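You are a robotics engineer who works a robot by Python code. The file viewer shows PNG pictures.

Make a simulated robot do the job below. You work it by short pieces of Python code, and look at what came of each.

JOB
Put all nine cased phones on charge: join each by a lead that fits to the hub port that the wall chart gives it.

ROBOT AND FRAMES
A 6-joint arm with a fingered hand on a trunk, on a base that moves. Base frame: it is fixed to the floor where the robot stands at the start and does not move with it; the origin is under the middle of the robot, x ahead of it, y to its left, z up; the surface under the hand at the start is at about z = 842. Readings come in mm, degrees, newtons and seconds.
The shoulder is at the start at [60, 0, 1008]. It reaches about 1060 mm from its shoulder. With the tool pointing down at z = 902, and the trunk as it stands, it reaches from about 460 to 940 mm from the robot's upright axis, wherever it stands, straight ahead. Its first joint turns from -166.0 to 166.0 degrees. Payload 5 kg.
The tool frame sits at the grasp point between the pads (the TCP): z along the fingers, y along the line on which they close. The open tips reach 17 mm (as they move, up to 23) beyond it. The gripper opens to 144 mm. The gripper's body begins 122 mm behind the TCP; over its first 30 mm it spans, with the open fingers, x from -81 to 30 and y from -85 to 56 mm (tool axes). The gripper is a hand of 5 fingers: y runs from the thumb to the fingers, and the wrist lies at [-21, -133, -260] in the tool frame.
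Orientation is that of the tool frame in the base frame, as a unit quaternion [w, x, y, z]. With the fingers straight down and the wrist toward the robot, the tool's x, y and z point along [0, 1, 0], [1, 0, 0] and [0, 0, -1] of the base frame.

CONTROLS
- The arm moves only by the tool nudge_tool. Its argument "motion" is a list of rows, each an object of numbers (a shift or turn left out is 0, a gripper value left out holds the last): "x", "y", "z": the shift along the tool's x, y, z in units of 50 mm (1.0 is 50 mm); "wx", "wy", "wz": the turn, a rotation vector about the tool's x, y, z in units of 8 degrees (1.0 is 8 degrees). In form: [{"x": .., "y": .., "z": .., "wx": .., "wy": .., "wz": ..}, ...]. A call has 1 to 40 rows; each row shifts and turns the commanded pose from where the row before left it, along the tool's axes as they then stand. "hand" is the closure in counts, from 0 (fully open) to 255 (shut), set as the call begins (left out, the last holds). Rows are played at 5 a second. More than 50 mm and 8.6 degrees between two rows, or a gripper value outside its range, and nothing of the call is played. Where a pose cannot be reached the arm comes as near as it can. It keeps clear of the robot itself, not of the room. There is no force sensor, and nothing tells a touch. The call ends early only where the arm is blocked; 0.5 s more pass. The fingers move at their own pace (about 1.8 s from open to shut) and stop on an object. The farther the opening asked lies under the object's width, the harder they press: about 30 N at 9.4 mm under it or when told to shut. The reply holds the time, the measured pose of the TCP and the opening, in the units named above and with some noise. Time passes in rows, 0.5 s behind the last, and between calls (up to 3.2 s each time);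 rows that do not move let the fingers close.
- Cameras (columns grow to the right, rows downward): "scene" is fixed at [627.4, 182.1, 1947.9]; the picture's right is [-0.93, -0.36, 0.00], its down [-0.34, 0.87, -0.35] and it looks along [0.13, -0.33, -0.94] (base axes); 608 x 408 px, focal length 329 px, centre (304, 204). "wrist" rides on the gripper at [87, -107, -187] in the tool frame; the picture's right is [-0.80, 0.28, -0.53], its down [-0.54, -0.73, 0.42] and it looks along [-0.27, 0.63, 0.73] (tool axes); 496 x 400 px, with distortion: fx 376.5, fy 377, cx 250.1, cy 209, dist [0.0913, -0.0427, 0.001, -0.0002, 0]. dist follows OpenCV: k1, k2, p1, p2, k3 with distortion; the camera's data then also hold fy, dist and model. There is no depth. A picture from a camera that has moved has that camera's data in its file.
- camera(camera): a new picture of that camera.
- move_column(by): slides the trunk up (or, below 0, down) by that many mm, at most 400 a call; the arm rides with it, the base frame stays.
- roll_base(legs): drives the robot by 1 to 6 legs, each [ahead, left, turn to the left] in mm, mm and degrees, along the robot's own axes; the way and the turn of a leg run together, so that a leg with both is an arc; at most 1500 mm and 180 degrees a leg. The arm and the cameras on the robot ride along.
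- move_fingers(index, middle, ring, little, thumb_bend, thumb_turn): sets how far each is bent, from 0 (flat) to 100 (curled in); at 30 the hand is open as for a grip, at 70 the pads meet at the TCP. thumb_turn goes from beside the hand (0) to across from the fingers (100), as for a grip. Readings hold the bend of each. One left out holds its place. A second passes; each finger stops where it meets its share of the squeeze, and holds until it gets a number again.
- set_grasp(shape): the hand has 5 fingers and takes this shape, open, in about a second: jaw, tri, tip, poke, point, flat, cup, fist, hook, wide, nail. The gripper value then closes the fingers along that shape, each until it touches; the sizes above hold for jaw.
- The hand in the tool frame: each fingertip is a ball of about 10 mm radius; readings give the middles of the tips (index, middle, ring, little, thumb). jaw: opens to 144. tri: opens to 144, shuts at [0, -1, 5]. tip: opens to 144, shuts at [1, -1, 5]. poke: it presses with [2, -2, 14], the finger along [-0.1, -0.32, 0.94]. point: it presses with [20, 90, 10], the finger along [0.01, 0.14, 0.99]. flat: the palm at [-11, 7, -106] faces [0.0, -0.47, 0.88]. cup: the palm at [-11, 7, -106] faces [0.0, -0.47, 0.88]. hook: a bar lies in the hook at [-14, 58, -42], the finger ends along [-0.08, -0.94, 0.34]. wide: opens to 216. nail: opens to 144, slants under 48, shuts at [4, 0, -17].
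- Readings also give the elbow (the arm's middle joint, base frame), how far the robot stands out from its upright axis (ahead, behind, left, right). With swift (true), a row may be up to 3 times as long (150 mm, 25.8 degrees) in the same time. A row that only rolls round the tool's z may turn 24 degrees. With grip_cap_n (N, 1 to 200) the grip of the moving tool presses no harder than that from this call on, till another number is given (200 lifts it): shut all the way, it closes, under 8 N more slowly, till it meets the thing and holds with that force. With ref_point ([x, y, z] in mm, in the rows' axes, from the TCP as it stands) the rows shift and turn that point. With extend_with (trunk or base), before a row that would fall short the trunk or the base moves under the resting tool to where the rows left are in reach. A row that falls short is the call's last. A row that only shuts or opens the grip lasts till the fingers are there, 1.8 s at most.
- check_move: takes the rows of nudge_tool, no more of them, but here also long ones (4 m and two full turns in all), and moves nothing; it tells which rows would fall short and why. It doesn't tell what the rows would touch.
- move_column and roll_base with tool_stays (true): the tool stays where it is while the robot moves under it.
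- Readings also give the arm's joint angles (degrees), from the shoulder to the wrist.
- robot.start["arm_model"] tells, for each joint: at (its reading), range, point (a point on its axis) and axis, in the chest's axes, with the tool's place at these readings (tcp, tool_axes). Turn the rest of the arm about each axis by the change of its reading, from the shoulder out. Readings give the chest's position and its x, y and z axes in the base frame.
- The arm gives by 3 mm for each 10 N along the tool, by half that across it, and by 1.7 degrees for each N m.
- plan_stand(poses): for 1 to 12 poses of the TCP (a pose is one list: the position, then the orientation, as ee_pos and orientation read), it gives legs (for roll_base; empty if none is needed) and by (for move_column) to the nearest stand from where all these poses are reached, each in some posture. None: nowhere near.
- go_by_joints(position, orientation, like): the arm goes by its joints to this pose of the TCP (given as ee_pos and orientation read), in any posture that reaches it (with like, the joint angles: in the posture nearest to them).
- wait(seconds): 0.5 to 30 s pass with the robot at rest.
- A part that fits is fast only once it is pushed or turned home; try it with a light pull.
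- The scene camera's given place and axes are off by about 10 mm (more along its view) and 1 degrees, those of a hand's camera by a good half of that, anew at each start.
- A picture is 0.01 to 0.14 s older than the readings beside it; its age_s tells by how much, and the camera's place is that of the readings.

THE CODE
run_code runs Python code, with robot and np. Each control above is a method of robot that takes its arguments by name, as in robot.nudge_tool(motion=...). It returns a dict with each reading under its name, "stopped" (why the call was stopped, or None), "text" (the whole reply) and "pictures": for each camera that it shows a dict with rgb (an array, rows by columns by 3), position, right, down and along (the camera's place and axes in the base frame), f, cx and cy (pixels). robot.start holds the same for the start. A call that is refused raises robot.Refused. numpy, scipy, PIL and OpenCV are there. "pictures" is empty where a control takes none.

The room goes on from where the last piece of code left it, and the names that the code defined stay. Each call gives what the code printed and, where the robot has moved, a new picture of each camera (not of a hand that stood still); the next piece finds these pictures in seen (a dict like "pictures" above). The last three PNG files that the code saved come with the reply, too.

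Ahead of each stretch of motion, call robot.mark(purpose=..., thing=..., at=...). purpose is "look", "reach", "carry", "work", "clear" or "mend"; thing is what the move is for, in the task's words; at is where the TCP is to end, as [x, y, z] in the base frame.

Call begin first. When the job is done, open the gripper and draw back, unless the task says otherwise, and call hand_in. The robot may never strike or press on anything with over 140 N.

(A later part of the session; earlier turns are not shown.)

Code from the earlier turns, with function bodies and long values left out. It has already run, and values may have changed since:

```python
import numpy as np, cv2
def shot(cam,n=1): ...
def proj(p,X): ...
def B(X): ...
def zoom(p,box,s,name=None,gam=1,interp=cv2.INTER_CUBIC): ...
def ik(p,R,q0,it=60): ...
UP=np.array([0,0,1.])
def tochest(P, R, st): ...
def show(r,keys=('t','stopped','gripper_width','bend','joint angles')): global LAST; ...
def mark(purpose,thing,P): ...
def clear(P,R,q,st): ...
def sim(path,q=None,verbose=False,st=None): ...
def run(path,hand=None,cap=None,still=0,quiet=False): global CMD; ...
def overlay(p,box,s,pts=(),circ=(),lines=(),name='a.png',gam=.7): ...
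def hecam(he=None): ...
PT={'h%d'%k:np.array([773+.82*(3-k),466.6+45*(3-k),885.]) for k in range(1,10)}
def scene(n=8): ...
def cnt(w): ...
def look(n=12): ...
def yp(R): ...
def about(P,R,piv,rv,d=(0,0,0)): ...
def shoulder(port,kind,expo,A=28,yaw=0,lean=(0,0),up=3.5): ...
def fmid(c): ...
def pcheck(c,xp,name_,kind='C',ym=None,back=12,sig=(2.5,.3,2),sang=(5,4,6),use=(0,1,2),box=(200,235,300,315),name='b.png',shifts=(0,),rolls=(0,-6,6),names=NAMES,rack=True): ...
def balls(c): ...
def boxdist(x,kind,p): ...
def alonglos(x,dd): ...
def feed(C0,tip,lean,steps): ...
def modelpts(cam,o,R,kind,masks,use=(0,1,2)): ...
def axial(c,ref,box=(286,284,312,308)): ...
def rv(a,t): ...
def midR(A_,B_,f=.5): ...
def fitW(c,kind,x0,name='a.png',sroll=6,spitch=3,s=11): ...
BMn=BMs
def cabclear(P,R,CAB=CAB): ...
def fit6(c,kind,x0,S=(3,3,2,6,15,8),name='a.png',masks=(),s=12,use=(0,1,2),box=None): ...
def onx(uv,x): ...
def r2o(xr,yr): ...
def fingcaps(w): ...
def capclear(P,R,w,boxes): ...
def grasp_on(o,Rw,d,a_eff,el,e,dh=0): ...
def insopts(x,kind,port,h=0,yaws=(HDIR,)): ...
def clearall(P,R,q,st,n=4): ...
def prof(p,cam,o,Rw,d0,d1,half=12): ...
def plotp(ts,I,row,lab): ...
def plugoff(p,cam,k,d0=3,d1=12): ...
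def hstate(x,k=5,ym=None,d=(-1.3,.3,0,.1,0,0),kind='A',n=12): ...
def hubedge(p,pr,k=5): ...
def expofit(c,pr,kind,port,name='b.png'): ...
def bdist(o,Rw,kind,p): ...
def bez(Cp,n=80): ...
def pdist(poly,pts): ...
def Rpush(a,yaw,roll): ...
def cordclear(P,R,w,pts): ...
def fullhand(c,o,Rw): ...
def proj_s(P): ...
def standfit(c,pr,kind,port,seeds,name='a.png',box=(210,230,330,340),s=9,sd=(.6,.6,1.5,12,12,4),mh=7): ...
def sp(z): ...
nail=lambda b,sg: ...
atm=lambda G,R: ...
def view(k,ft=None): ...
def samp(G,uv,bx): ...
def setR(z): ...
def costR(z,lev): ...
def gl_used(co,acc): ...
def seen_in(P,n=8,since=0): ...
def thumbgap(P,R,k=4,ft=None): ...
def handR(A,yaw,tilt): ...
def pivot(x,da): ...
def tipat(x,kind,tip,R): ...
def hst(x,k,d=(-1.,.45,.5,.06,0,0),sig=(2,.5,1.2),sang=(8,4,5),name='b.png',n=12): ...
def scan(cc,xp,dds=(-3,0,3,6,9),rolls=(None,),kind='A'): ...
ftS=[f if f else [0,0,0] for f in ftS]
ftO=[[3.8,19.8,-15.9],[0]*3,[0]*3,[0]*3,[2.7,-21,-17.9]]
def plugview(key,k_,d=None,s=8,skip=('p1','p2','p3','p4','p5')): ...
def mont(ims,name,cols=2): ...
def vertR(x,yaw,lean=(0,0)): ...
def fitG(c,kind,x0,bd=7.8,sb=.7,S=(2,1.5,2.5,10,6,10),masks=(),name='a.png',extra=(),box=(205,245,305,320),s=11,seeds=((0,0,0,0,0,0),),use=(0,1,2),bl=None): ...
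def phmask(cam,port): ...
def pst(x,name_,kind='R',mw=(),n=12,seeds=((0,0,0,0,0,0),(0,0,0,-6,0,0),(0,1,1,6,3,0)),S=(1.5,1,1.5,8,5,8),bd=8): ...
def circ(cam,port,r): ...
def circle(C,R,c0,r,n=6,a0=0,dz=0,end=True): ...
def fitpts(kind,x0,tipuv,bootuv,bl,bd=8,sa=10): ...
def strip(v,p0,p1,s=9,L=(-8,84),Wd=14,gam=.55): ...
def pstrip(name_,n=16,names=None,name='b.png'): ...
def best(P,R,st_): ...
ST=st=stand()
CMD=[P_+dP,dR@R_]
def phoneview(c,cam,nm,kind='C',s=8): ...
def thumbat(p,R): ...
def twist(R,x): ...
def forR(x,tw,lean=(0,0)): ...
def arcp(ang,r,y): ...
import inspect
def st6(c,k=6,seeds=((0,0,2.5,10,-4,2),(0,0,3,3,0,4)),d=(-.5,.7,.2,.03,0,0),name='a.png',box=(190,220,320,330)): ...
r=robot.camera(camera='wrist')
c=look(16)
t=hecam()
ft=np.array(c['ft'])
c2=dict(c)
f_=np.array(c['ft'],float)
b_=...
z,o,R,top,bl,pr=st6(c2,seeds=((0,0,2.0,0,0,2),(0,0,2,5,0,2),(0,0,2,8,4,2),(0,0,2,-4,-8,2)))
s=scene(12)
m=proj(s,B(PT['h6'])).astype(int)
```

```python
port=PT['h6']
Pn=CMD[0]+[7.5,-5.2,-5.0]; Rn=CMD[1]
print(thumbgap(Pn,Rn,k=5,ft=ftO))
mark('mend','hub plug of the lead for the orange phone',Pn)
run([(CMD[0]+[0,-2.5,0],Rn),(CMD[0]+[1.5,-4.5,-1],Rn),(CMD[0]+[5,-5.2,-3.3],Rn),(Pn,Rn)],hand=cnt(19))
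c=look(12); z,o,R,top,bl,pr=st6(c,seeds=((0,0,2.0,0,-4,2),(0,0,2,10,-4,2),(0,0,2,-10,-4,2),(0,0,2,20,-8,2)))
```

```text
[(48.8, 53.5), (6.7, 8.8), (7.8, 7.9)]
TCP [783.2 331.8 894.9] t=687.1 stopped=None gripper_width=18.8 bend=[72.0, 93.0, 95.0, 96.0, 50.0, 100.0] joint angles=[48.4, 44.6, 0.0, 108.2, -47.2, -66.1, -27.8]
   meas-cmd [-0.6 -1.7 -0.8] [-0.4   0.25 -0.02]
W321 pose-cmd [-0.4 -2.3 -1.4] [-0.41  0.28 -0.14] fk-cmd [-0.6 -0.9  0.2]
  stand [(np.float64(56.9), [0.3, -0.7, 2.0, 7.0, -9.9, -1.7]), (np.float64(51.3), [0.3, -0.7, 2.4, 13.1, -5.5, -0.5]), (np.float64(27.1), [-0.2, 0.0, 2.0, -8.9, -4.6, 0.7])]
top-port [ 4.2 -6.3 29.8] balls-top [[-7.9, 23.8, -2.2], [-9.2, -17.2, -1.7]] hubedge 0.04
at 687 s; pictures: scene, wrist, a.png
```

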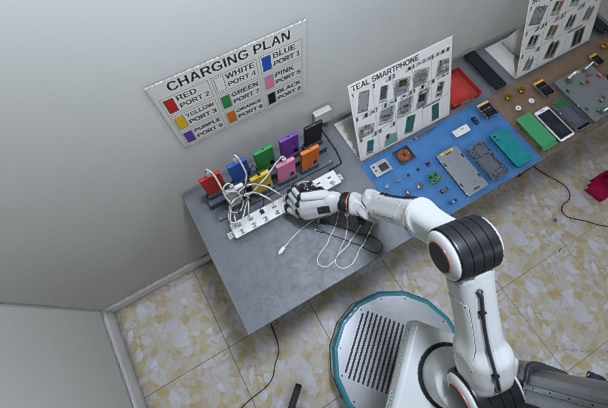

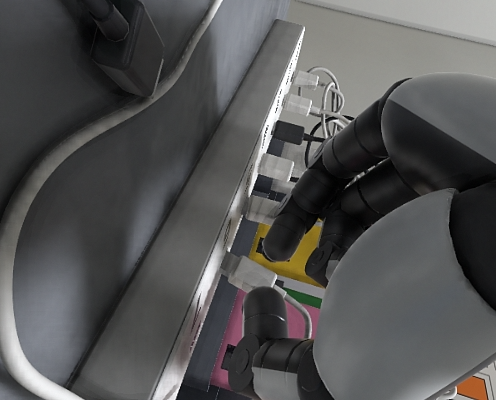

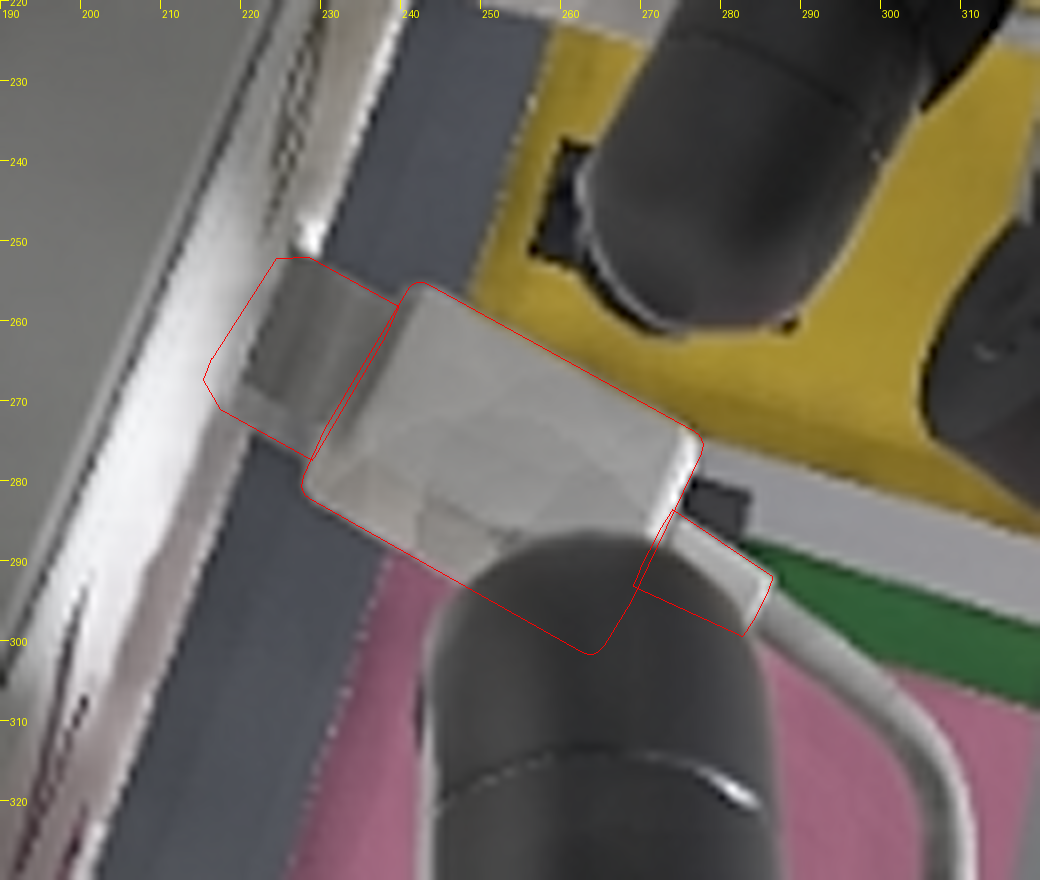

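```python
Pn=CMD[0]+[6.5,-2.0,-1.5]
print(thumbgap(Pn,Rn,k=5))
run([(CMD[0]+[2.5,-1.8,-.5],Rn),(Pn,Rn)])
c=look(12); z,o,R,top,bl,pr=st6(c,seeds=((0,0,2.0,7,-10,0),(0,0,2,15,-10,0),(0,0,2,25,-8,2)))
```

```text
[(51.6, 56.4), (1.8, 3.8), (1.1, 2.4)]
TCP [789.4 331.1 894.3] t=688.0 stopped=None gripper_width=18.5 bend=[72.0, 93.0, 95.0, 96.0, 50.0, 100.0] joint angles=[48.5, 45.4, 0.0, 106.6, -48.0, -66.0, -26.9]
   meas-cmd [-0.9 -0.4  0.1] [-0.16  0.34  0.  ]
W322 pose-cmd [-0.8 -0.9 -0.2] [-0.16  0.31 -0.03] fk-cmd [ 0.1 -0.   1.4]
  stand [(np.float64(52.5), [-0.2, 0.6, 1.5, 17.3, -13.8, -1.3]), (np.float64(52.5), [-0.3, 0.4, 1.2, 21.3, -10.8, -3.9]), (np.float64(52.3), [-0.2, 0.4, 1.2, 21.6, -10.7, -0.8])]
top-port [ 9.4 -7.  28.6] balls-top [[-6.6, 23.9, -0.4], [-8.2, -17.0, -0.9]] hubedge 0.01
at 688 s; pictures: scene, wrist, a.png
```

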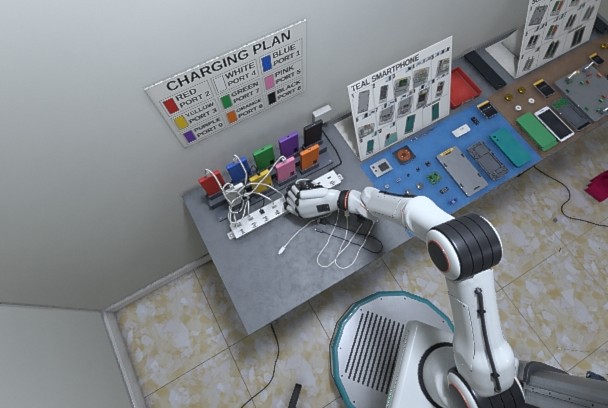

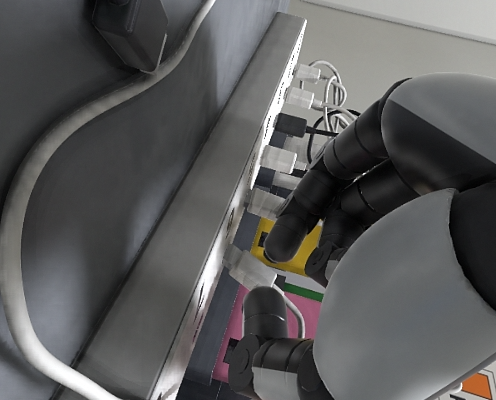

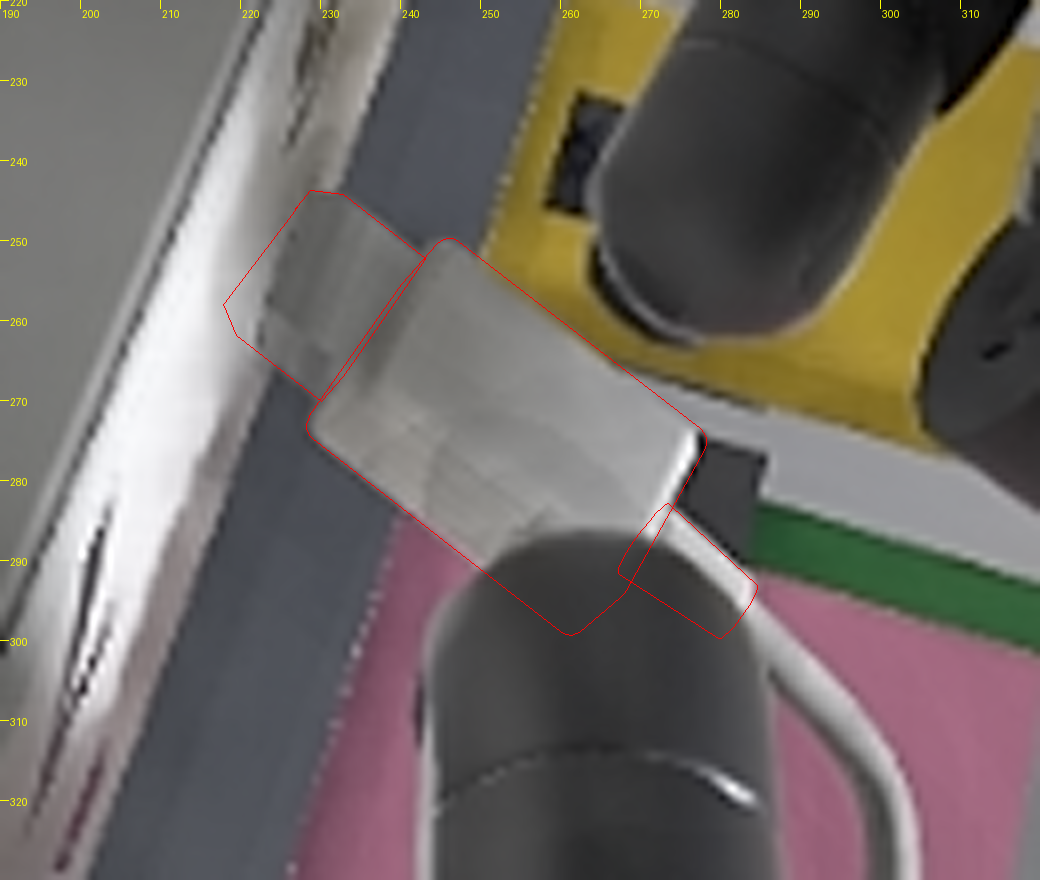

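```python
run([(CMD[0]+[0,0,-.8],Rn)],hand=255,cap=13,still=2)
c=look(12); z,o,R,top,bl,pr=st6(c,seeds=((0,0,1.5,17,-8,0),(0,0,2,22,-4,0),(0,0,2,10,-6,2)))
print(np.array(LAST['fingertips'])[[0,4]],[round(float(np.linalg.norm(np.maximum(np.abs(R.T@(b-(o-R[:,0]*11.65)))-[10.55,6.7,3.05],0))-1.1),1) for b in bl],[(R.T@(b-top)).round(1) for b in bl])
```

```text
TCP [790.3 331.1 893.1] t=689.9 stopped=None gripper_width=7.8 bend=[74.0, 98.0, 100.0, 100.0, 53.0, 100.0] joint angles=[48.5, 45.6, 0.0, 106.5, -47.8, -65.9, -27.0]
   meas-cmd [ 0.  -0.4 -0.3] [-0.16  0.24 -0.13]
W323 pose-cmd [-0.3 -1.1 -0.4] [-0.17  0.28 -0.13] fk-cmd [ 0.7 -0.9  0.6]
  stand [(np.float64(36.7), [-0.4, 0.6, 0.8, 32.5, -8.9, -4.3]), (np.float64(27.1), [-0.2, 0.2, 0.4, 24.3, -13.0, -5.7]), (np.float64(19.5), [0.3, -0.6, 1.9, 7.4, -10.0, 2.1])]
top-port [17.  -4.2 26.2] balls-top [[-14.2, 15.4, -0.5], [-14.7, -15.9, 0.5]] hubedge 0.11
[[  5.   15.5 -14.9]
 [  3.1 -16.9 -17.8]] [10.4, 12.7] [array([ 10.3,  13.4, -12.3]), array([  5.1, -17.4, -11.8])]
at 690 s; pictures: scene, wrist, a.png
```

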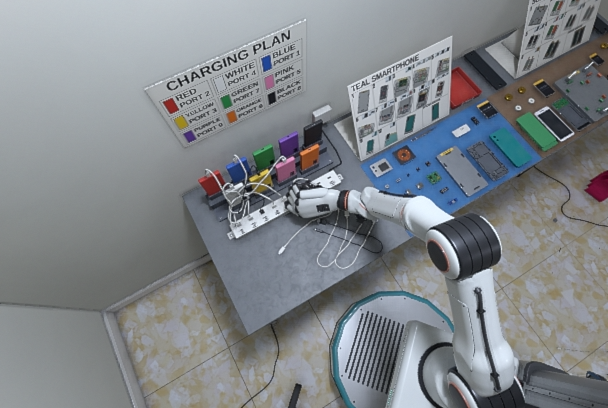

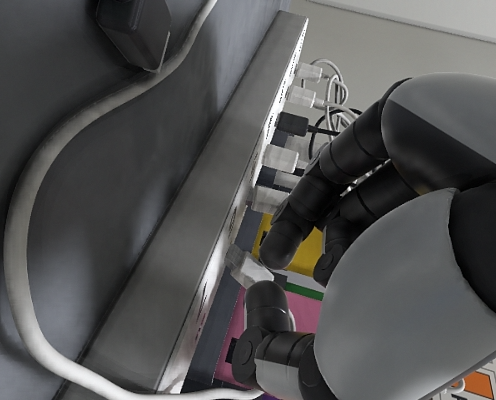

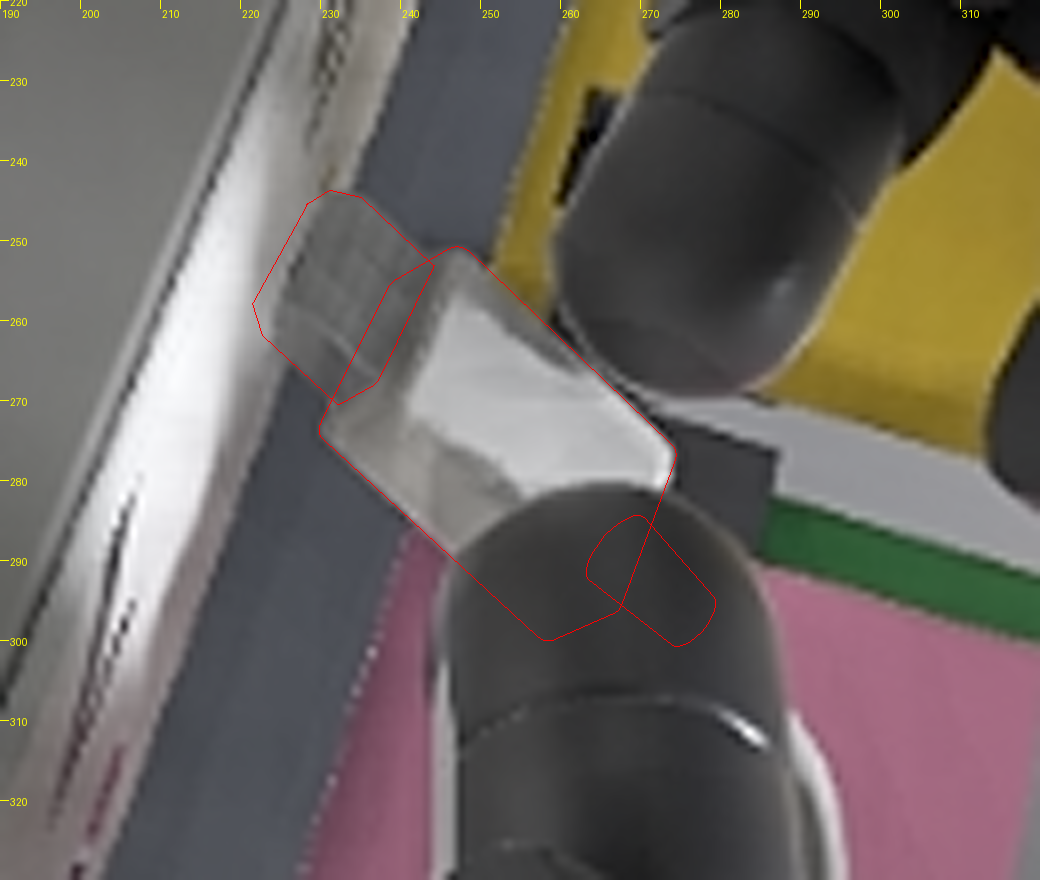

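```python
Pn0=CMD[0].copy(); Nn0=np.array([12.5,-4,20.7])
def arcq(ang,r,y): return Pn0+np.array([r*np.sin(np.radians(ang)),y,r*np.cos(np.radians(ang))])-Nn0
mark('mend','hub plug of the lead for the orange phone',arcq(0,23,0))
run([(arcq(28,23.6,-3.6),Rn),(arcq(22,23.3,-2.8),Rn),(arcq(16,23.1,-2),Rn),(arcq(11,23,-1.3),Rn)])
c=look(12); z,o,R,top,bl,pr=st6(c,seeds=((0,0,1.5,12,-4,0),(0,0,2,22,-4,0),(0,0,2,5,-2,2),(-5,0,0,30,-6,0)))
def rel(): print(np.array(LAST['fingertips'])[[0,4]].tolist(),[round(float(np.linalg.norm(np.maximum(np.abs(R.T@(b-(o-R[:,0]*11.65)))-[10.55,6.7,3.05],0))-1.1),1) for b in bl],[(R.T@(b-top)).round(1) for b in bl])
rel()
```

```text
TCP [781.  334.1 894. ] t=691.3 stopped=None gripper_width=7.1 bend=[74.0, 100.0, 100.0, 100.0, 53.0, 100.0] joint angles=[48.2, 44.5, 0.0, 108.5, -46.9, -66.1, -28.0]
   meas-cmd [-1.1 -0.1 -1.3] [-0.31  0.18 -0.1 ]
W324 pose-cmd [-0.8 -1.2 -1.5] [-0.31  0.23 -0.17] fk-cmd [-0.4  0.4  0.2]
  stand [(np.float64(44.2), [-0.0, -0.2, 2.3, 17.1, -0.8, 3.5]), (np.float64(43.9), [-0.2, -0.3, 2.2, 17.9, -0.2, 3.3]), (np.float64(41.3), [0.1, -0.0, 1.5, 4.3, -10.4, 1.2])]
top-port [ 9.6 -0.6 28.8] balls-top [[-15.9, 13.2, -2.7], [-14.4, -16.3, 0.4]] hubedge -0.46
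[[5.1, 14.5, -15.3], [0.9, -17.2, -17.2]] [11.8, 13.5] [array([  7.5,  13.8, -13.8]), array([  3.6, -15.7, -14.6])]
at 691 s; pictures: scene, wrist, a.png
```

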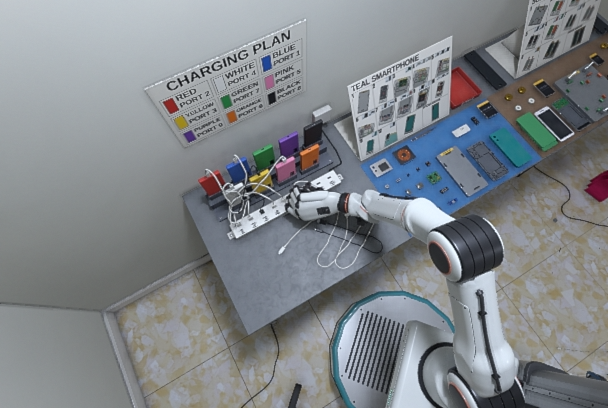

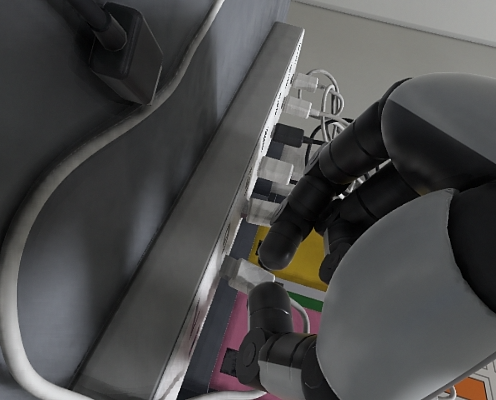

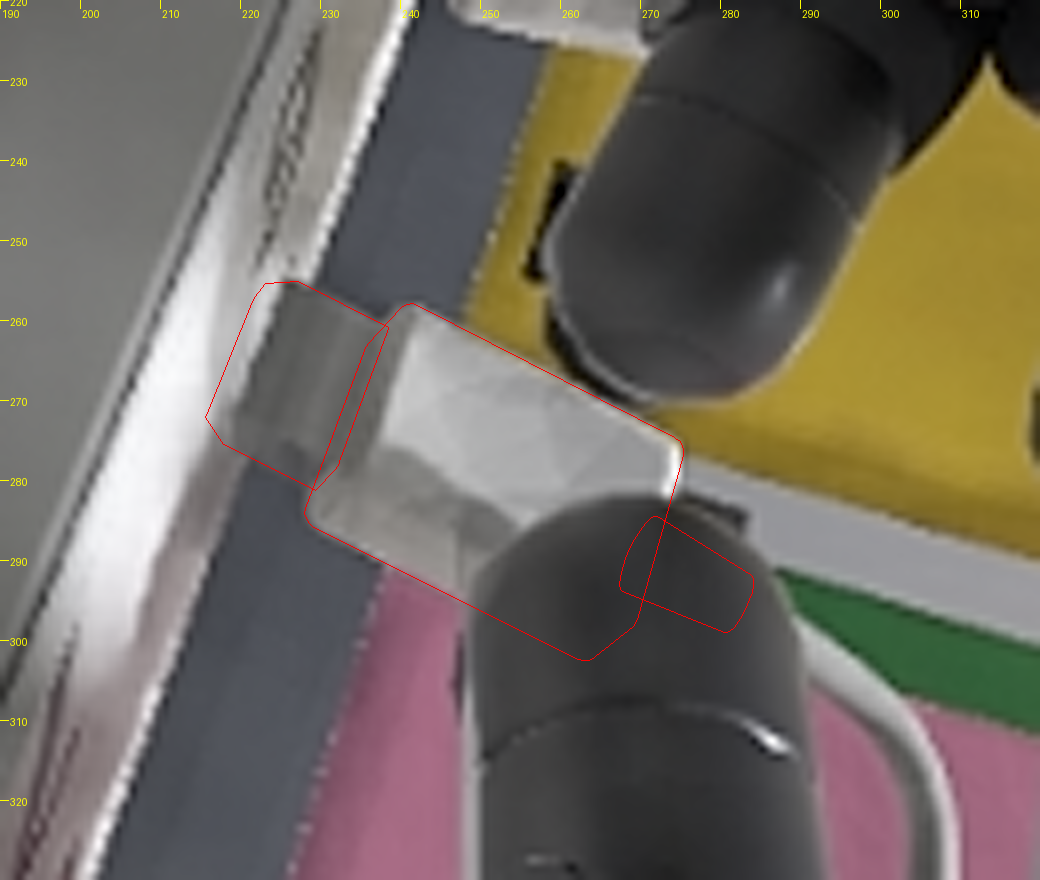

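```python
P0=CMD[0].copy()
run([(P0+[-1.8,.8,0],Rn),(P0+[-3.4,1.6,-.4],Rn),(P0+[-4.2,2.2,-1.0],Rn)])
c=look(12); z,o,R,top,bl,pr=st6(c,seeds=((0,0,2.5,2,-1,3),(0,0,2,10,2,3),(0,0,2,-4,-6,2))); rel(); print('mid',(bl.mean(0)-port).round(1))
```

```text
TCP [776.5 335.1 894. ] t=692.3 stopped=None gripper_width=7.0 bend=[74.0, 100.0, 100.0, 100.0, 53.0, 100.0] joint angles=[48.0, 44.1, 0.0, 109.4, -46.3, -66.3, -28.6]
   meas-cmd [-1.4 -1.3 -0.3] [-0.31  0.18 -0.1 ]
W325 pose-cmd [-0.8 -1.3 -0.8] [-0.31  0.27 -0.18] fk-cmd [-0.4  0.7  1.4]
  stand [(np.float64(39.9), [0.1, -0.1, 2.8, 1.8, -1.5, 3.2]), (np.float64(39.7), [0.1, -0.1, 2.8, 1.8, -1.5, 3.3]), (np.float64(38.0), [0.0, -0.0, 3.0, -0.1, -3.0, 3.2])]
top-port [ 1.1 -1.  29.7] balls-top [[-11.8, 15.5, -4.0], [-9.9, -14.0, -0.2]] hubedge -0.54
[[5.1, 14.5, -15.3], [0.9, -17.2, -17.2]] [11.0, 9.1] [array([  4.8,  15.8, -11. ]), array([  0.1, -13.6, -10.5])]
mid [-9.7 -0.2 27.6]
at 692 s; pictures: scene, wrist, a.png
```

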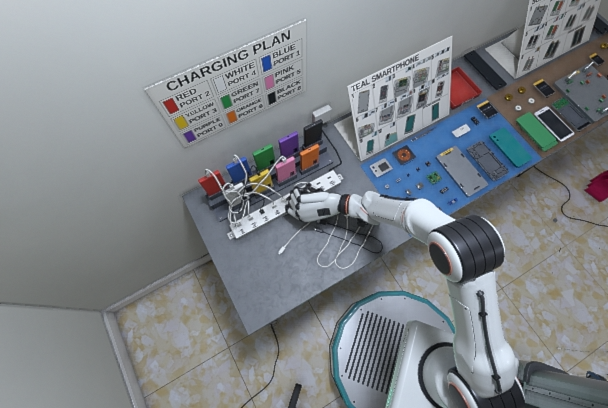

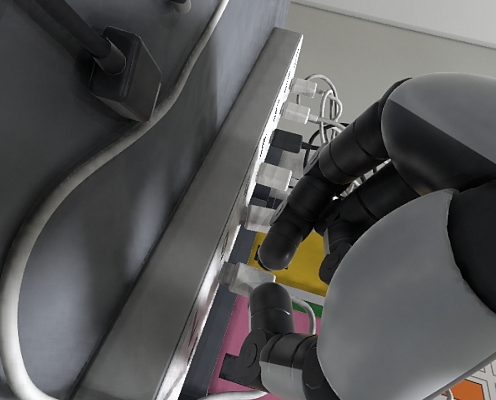

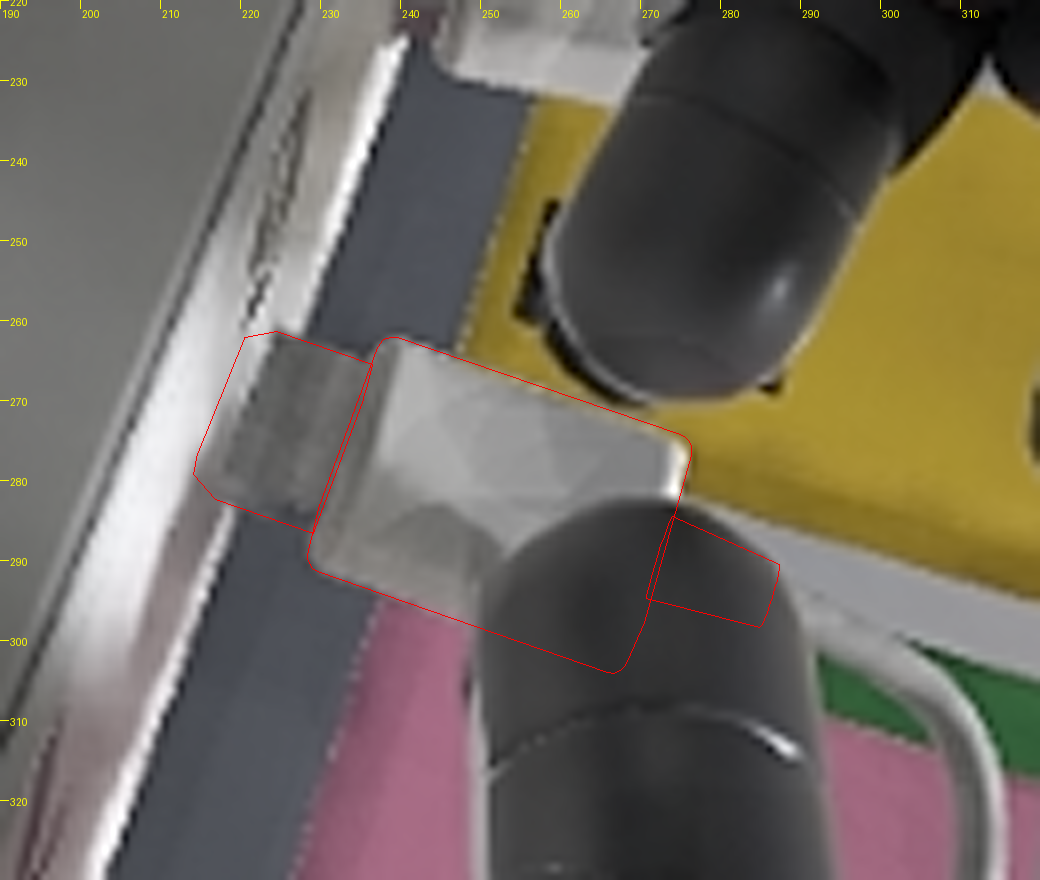

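```python
P0,R0=CMD[0].copy(),CMD[1].copy(); piv=port+UP*24
print(thumbgap(P0-UP*6,R0,k=5))
mark('work','hub plug of the lead for the orange phone',P0-UP*6)
run([about(P0,R0,piv,[0,0,w_],np.array([-.1,dy_,-dz_])) for dz_,w_,dy_ in((1.2,1.5,.3),(2.4,3,.3),(3.6,0,0),(4.8,3,.3),(5.8,1.5,0))])
c=look(12); z,o,R,top,bl,pr=st6(c,seeds=((0,0,4,0,0,3),(0,0,6,0,0,3),(0,0,2.5,0,0,2))); rel(); print('mid',(bl.mean(0)-port).round(1))
```

```text
[(41.9, 47.3), (9.2, 14.4), (10.1, 13.7)]
TCP [777.4 334.6 888.6] t=693.8 stopped=None gripper_width=7.0 bend=[74.0, 100.0, 100.0, 100.0, 53.0, 100.0] joint angles=[48.7, 45.4, 0.0, 108.0, -48.2, -67.5, -27.8]
   meas-cmd [-0.4 -1.9  0.1] [-0.31  0.03  0.06]
W326 pose-cmd [-0.5 -1.7  0.1] [-0.38  0.08 -0.04] fk-cmd [ 0.6 -0.5  2. ]
  stand [(np.float64(46.4), [0.2, -0.3, 3.0, 2.3, 0.1, 4.3]), (np.float64(35.2), [0.1, -0.3, 4.3, -2.7, -3.0, 4.2]), (np.float64(34.8), [-0.1, -0.3, 4.4, -2.4, -3.3, 4.9])]
top-port [ 1.5 -0.2 29.5] balls-top [[-12.5, 14.6, -9.1], [-9.5, -14.4, -5.3]] hubedge -0.08
[[5.1, 14.5, -15.3], [1.1, -15.6, -16.8]] [10.8, 8.9] [array([  9.5,  15.3, -11.2]), array([  5.7, -13.9, -10.1])]
mid [-9.5 -0.1 22.3]
at 694 s; pictures: scene, wrist, a.png
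```

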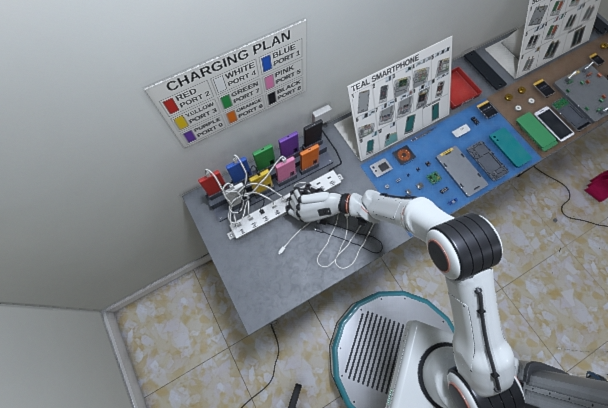

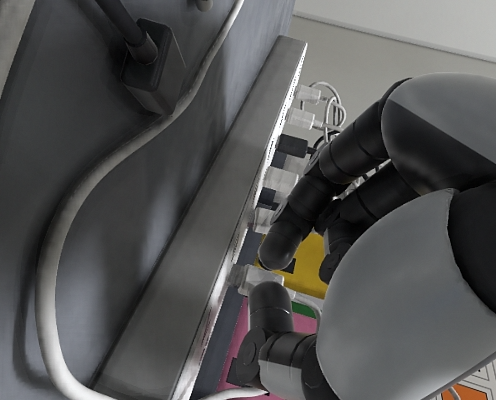

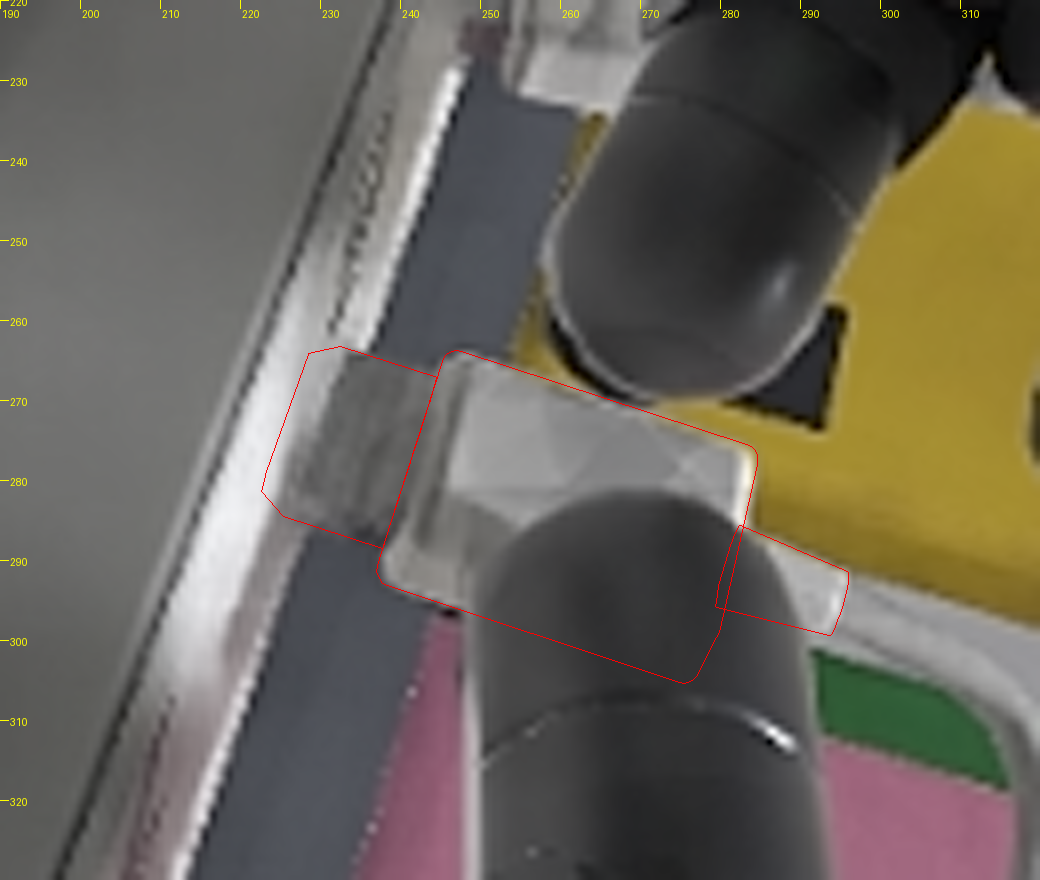

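```python
ftC=np.array(LAST['fingertips'],float).copy(); ftC[0]=[4.8,13,-16]; ftC[4]=[1.8,-15.5,-18]
for A_ in (30,40,50,60):
    for yw_ in (-5,-10,-15,-20):
        Ps,Rs=shoulder(port,'A',6.2,A=A_,yaw=yw_,up=5)
        ip=Ps+Rs@(np.array(ftO)[4]+[-1.8,-31,-10.2])-port
        ok=ik(*tochest(Ps,Rs,st),np.array(LAST['joint angles'],float))
        print(A_,yw_,'IP',ip.round(0),'open',thumbgap(Ps-UP*3.3+[0,-2,0],Rs,5,ftO)[1:],'down',thumbgap(Ps-UP*9.5,Rs,5,ftC)[1:],ok[0].round(0),round(ok[1],1),clear(Ps,Rs,ok[0],st))
print(pr[0]+pr[1]@(np.array(LAST['fingertips'])[4]+[-1.8,-31,-10.2])-port)
```

```text
30 -5 IP [-14. -49.  42.] open [(2.9, 0.3), (2.3, -1.1)] down [(0.4, 4.0), (-1.0, 2.5)] [ 44.  40.   0. 112. -39. -55. -32.] 0.0 (31.894544737589058, 'knuckle', 'hub')
30 -10 IP [-18. -48.  42.] open [(2.3, -2.2), (1.3, -3.6)] down [(-1.5, 1.8), (-2.9, -0.4)] [ 42.  40.   0. 114. -31. -53. -36.] 0.0 (31.894544737589058, 'knuckle', 'hub')
30 -15 IP [-22. -46.  42.] open [(2.2, -3.8), (1.1, -5.8)] down [(-2.7, 0.1), (-4.2, -3.4)] [ 39.  39.   0. 115. -22. -51. -41.] 0.0 (31.894544737589058, 'knuckle', 'hub')
30 -20 IP [-26. -44.  42.] open [(2.3, -3.8), (1.1, -7.1)] down [(-2.9, -0.8), (-4.6, -6.7)] [ 37.  38.   0. 116. -12. -50. -46.] 0.0 (31.894544737589058, 'knuckle', 'hub')
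40 -5 IP [-12. -49.  44.] open [(4.1, 0.6), (3.9, -0.8)] down [(1.4, 3.6), (-0.0, 1.9)] [ 44.  39.   0. 107. -57. -46. -14.] 0.0 (36.046849914712425, 'knuckle', 'hub')
40 -10 IP [-16. -48.  44.] open [(3.9, -1.5), (3.2, -2.9)] down [(-0.2, 1.5), (-1.6, -1.0)] [ 42.  38.   0. 109. -49. -42. -19.] 0.0 (36.046849914712425, 'knuckle', 'hub')
40 -15 IP [-20. -47.  44.] open [(3.9, -2.6), (3.1, -4.3)] down [(-0.9, 0.1), (-2.3, -3.8)] [ 40.  37.   0. 111. -40. -39. -25.] 0.0 (36.046849914712425, 'knuckle', 'hub')
40 -20 IP [-24. -45.  44.] open [(3.9, -2.2), (3.1, -4.6)] down [(-1.0, -0.6), (-2.4, -6.5)] [ 38.  36.   0. 112. -30. -37. -31.] 0.0 (36.046849914712425, 'knuckle', 'hub')
50 -5 IP [-10. -50.  45.] open [(5.2, 1.0), (5.4, -0.4)] down [(2.3, 3.1), (1.0, 1.3)] [ 44.  39.   0. 101. -78. -42.  11.] 0.0 (33.468950211260335, 'curl', 'front')
50 -10 IP [-15. -49.  45.] open [(5.1, -0.6), (5.0, -2.0)] down [(1.3, 1.3), (-0.1, -1.3)] [ 43.  38.   0. 103. -73. -38.   7.] 0.0 (32.22093873023141, 'curl', 'front')
50 -15 IP [-19. -47.  45.] open [(5.2, -1.1), (5.0, -2.6)] down [(0.9, 0.2), (-0.5, -3.5)] [ 41.  37.   0. 105. -66. -33.   3.] 0.0 (30.234790730170516, 'curl2', 'front')
50 -20 IP [-23. -45.  45.] open [(5.4, -0.4), (5.0, -2.2)] down [(0.9, -0.1), (-0.5, -5.2)] [ 40.  36.   0. 107. -58. -29.  -3.] 0.0 (27.19759634127024, 'curl2', 'front')
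60 -5 IP [ -8. -50.  46.] open [(6.1, 1.4), (6.7, 0.0)] down [(3.3, 2.7), (2.0, 0.9)] [ 44.  42.   0.  93. -98. -46.  37.] 0.0 (20.086719128479558, 'curl', 'front')
60 -10 IP [-13. -49.  46.] open [(6.1, 0.4), (6.6, -1.0)] down [(2.7, 1.3), (1.4, -1.1)] [ 43.  40.   0.  95. -95. -41.  36.] 0.0 (19.011658159549825, 'curl', 'front')
60 -15 IP [-17. -48.  46.] open [(6.2, 0.4), (6.6, -1.0)] down [(2.6, 0.6), (1.3, -2.6)] [ 42.  39.   0.  98. -92. -36.  35.] 0.0 (18.16832986834629, 'curl', 'front')
60 -20 IP [-21. -46.  46.] open [(6.6, 1.5), (6.7, 0.1)] down [(2.7, 0.8), (1.3, -3.1)] [ 41.  38.   0.  99. -88. -30.  33.] 0.0 (17.563152492380596, 'curl', 'front')
[-13.75 -46.64  29.15]
at 694 s; pictures: none, as the robot has not moved
```

```python
P0,R0=CMD[0].copy(),CMD[1].copy(); M0=P0+R0@BMn; print(yp(R0))
R1=handR(34,-6,3)
def atM(M,R): return (np.array(M)-R@BMn,R)
path=[atM(M0+[-.5,-.3,0],R0),atM(M0+[-1,-.8,2.5],midR(R0,R1,.15)),atM(M0+[-1,-1.2,7],midR(R0,R1,.45)),atM(M0+[-.5,-1.5,12],midR(R0,R1,.8)),atM(M0+[0,-1.5,15],R1)]
print(sim(path)); mark('mend','hub plug of the lead for the orange phone',path[-1][0])
run(path,hand=cnt(12.5))
c=look(12); z,o,R,top,bl,pr=st6(c,seeds=((0,0,2.8,0,-3,3),(0,0,2.5,-10,-5,3),(0,0,2.5,10,-8,2)),box=(170,220,300,330)); rel(); print('mid',(bl.mean(0)-port).round(1))
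```

```text
[ 5. 26.  2.]
  sim: rows 5 err 0.0 jump 5 margin 35 q5 54..68 clear 18 ('cam', 'table') q [ 45.  39.   0. 112. -43. -54. -25.]
(True, array([ 44.68,  39.29,   0.  , 112.01, -43.02, -54.39, -24.63]))
TCP [776.6 331.  901.7] t=695.7 stopped=None gripper_width=12.5 bend=[73.0, 93.0, 95.0, 96.0, 52.0, 100.0] joint angles=[44.6, 38.8, 0.0, 112.3, -43.0, -53.9, -24.9]
   meas-cmd [-0.7 -0.9  0.5] [-0.34  0.18 -0.13]
W327 pose-cmd [-0.9 -1.  -0.2] [-0.34  0.16 -0.08] fk-cmd [ 0.1 -0.2  1.4]
  stand [(np.float64(52.5), [0.2, -0.5, 2.6, 0.6, 0.3, 2.8]), (np.float64(49.9), [0.1, -0.4, 2.9, -8.7, -3.9, 4.7]), (np.float64(49.9), [0.0, -0.4, 2.9, -8.7, -3.8, 4.2])]
top-port [ 0.5 -0.3 29.9] balls-top [[-7.1, 17.0, 6.5], [-14.5, -16.7, 7.4]] hubedge 0.68
[[4.8, 16.9, -14.4], [2.7, -17.6, -18.5]] [12.3, 16.3] [array([-6.5, 17.2, -6.6]), array([ -7.1, -16.2, -15.1])]
mid [-10.2  -0.1  36.8]
at 696 s; pictures: scene, wrist, a.png
```

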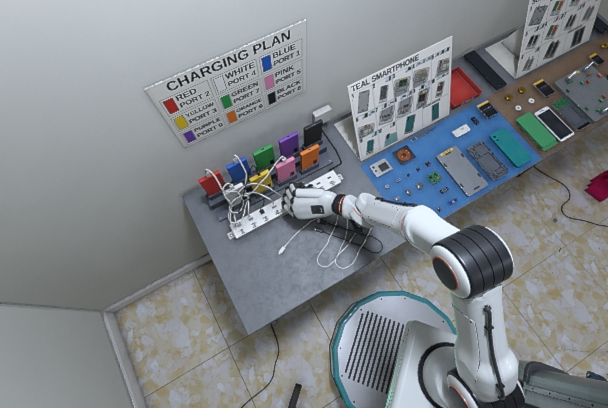

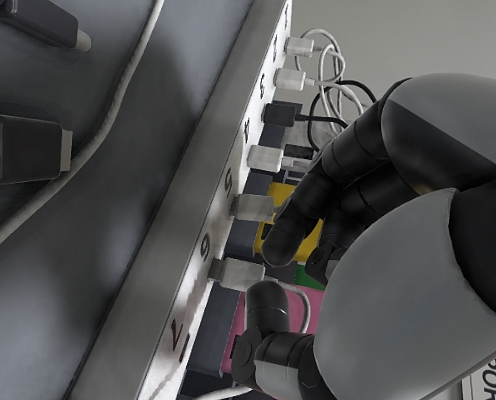

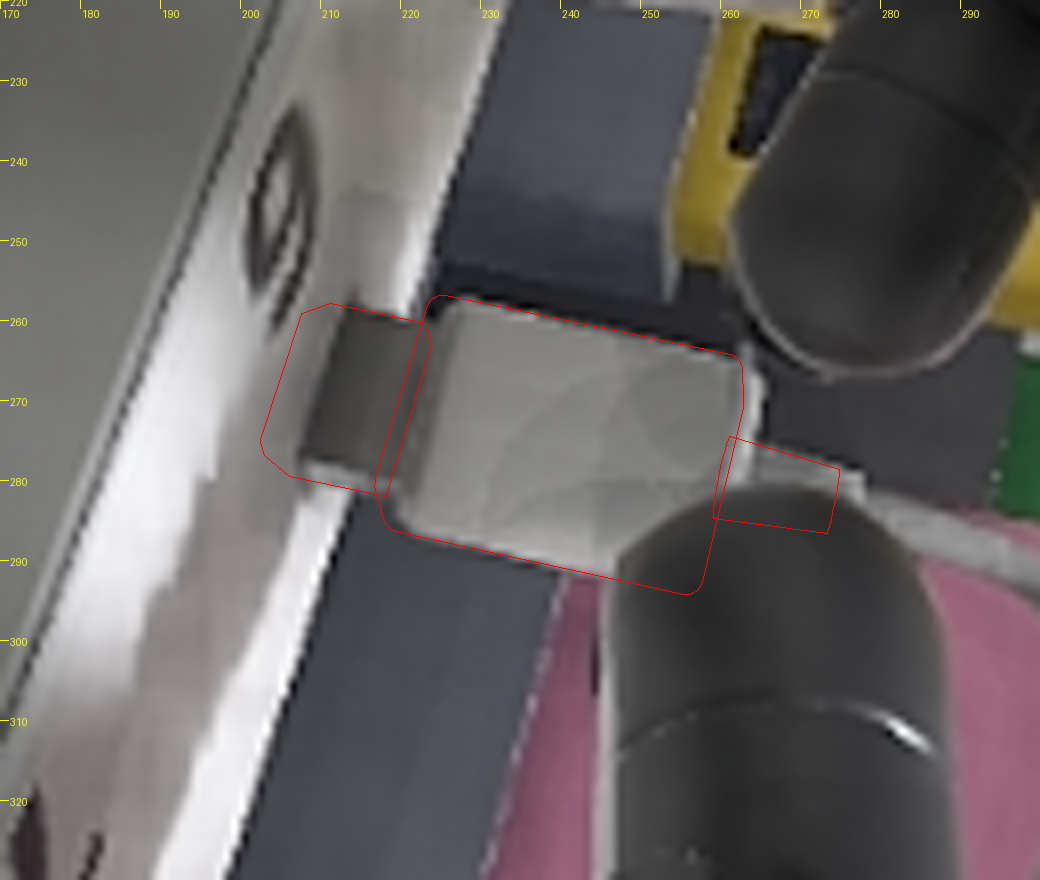

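```python
P0=CMD[0].copy()
run([(P0+[2,-.3,.8],R1),(P0+[6,-.8,1.2],R1),(P0+[9.5,-1,1.0],R1)])
c=look(12); z,o,R,top,bl,pr=st6(c,seeds=((0,0,2.3,0,-1,3),(0,0,2.3,-7,-5,3),(0,0,2.3,10,-8,2)),box=(170,220,300,330)); rel(); print('mid',(bl.mean(0)-port).round(1))
```

```text
TCP [785.9 329.1 900.4] t=696.7 stopped=None gripper_width=12.5 bend=[73.0, 93.0, 95.0, 96.0, 52.0, 100.0] joint angles=[44.7, 39.6, 0.0, 110.4, -44.3, -53.2, -23.6]
   meas-cmd [-1.  -1.8 -1.8] [-0.27  0.15 -0.26]
W328 pose-cmd [-0.7 -1.6 -1.8] [-0.27  0.18 -0.23] fk-cmd [ 0.1 -1.   1. ]
  stand [(np.float64(54.2), [0.0, -0.3, 2.5, 5.3, -2.7, 4.2]), (np.float64(54.1), [0.2, -0.3, 2.5, 5.3, -2.7, 4.3]), (np.float64(49.9), [0.1, -0.2, 3.3, -3.0, -6.1, 4.8])]
top-port [ 3.  -1.8 29.8] balls-top [[0.3, 17.0, 5.9], [-7.3, -16.6, 6.8]] hubedge -1.1
[[4.8, 16.9, -14.4], [2.7, -17.6, -18.5]] [11.1, 12.3] [array([-5.1, 17.2,  0.7]), array([ -6.9, -15.8,  -8.8])]
mid [-0.5 -1.6 36.2]
at 697 s; pictures: scene, wrist, a.png
```

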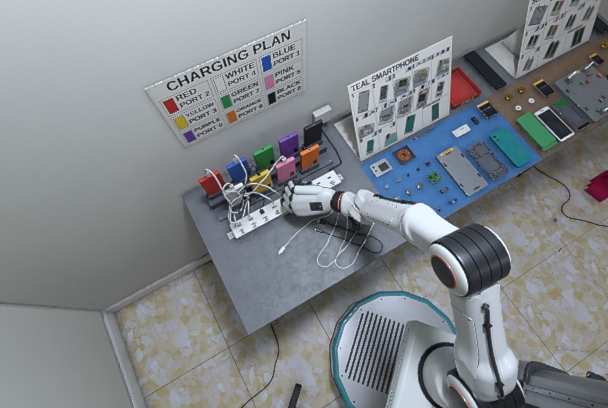

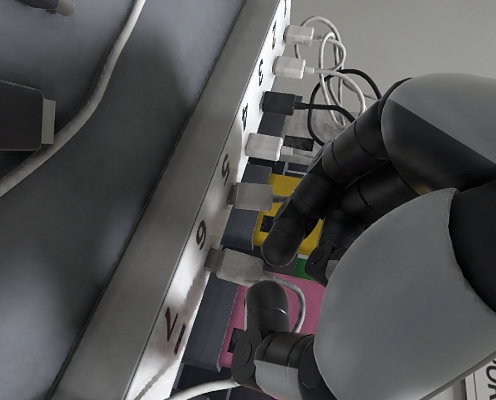

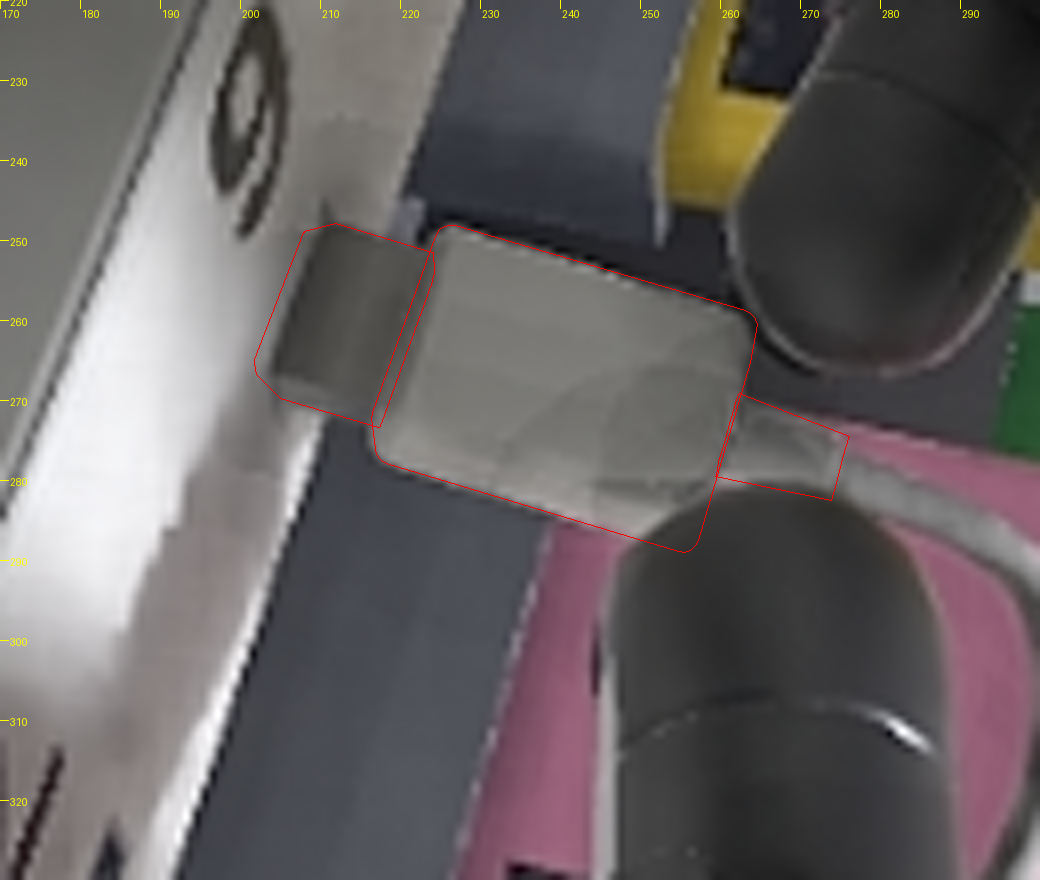

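```python
P0=CMD[0].copy(); M0=P0+R1@BMn
R2=handR(34,-4,3)
Pq,Rq=atM(M0+[1.0,.6,-.8],R2)
mark('work','hub plug of the lead for the orange phone',Pq-UP*8)
run([(Pq,Rq)],hand=255,cap=13,still=1)
c=look(12); z,o,R,top,bl,pr=st6(c,seeds=((0,0,3,3,-1,3),(0,0,4.5,0,0,3),(0,0,2.3,12,-3,2)),box=(170,220,300,330)); rel(); print('mid',(bl.mean(0)-port).round(1))
```

```text
TCP [786.3 331.3 901.1] t=697.7 stopped=None gripper_width=7.9 bend=[74.0, 95.0, 97.0, 98.0, 54.0, 100.0] joint angles=[45.3, 40.2, 0.0, 109.3, -47.4, -54.3, -21.7]
   meas-cmd [-1.6 -0.8 -0.3] [-0.33  0.26 -0.14]
W329 pose-cmd [-1.5 -1.4 -0.3] [-0.25  0.29 -0.15] fk-cmd [-0.4  0.   1.1]
  stand [(np.float64(52.4), [0.1, -0.3, 1.4, 10.8, -4.3, 3.3]), (np.float64(45.4), [0.1, -0.1, 2.7, 1.8, -8.2, 3.2]), (np.float64(22.4), [-0.2, 0.3, 4.5, -9.0, -0.2, -1.4])]
top-port [ 6.2 -2.7 30.4] balls-top [[-5.1, 16.3, 6.5], [-9.5, -13.8, 7.1]] hubedge 0.08
[[4.1, 14.3, -16.0], [3.2, -15.2, -18.5]] [10.7, 11.5] [array([-4.2, 16.9, -5.5]), array([ -6.2, -12.8, -11.3])]
mid [-1.1 -1.5 37.2]
at 698 s; pictures: scene, wrist, a.png
```

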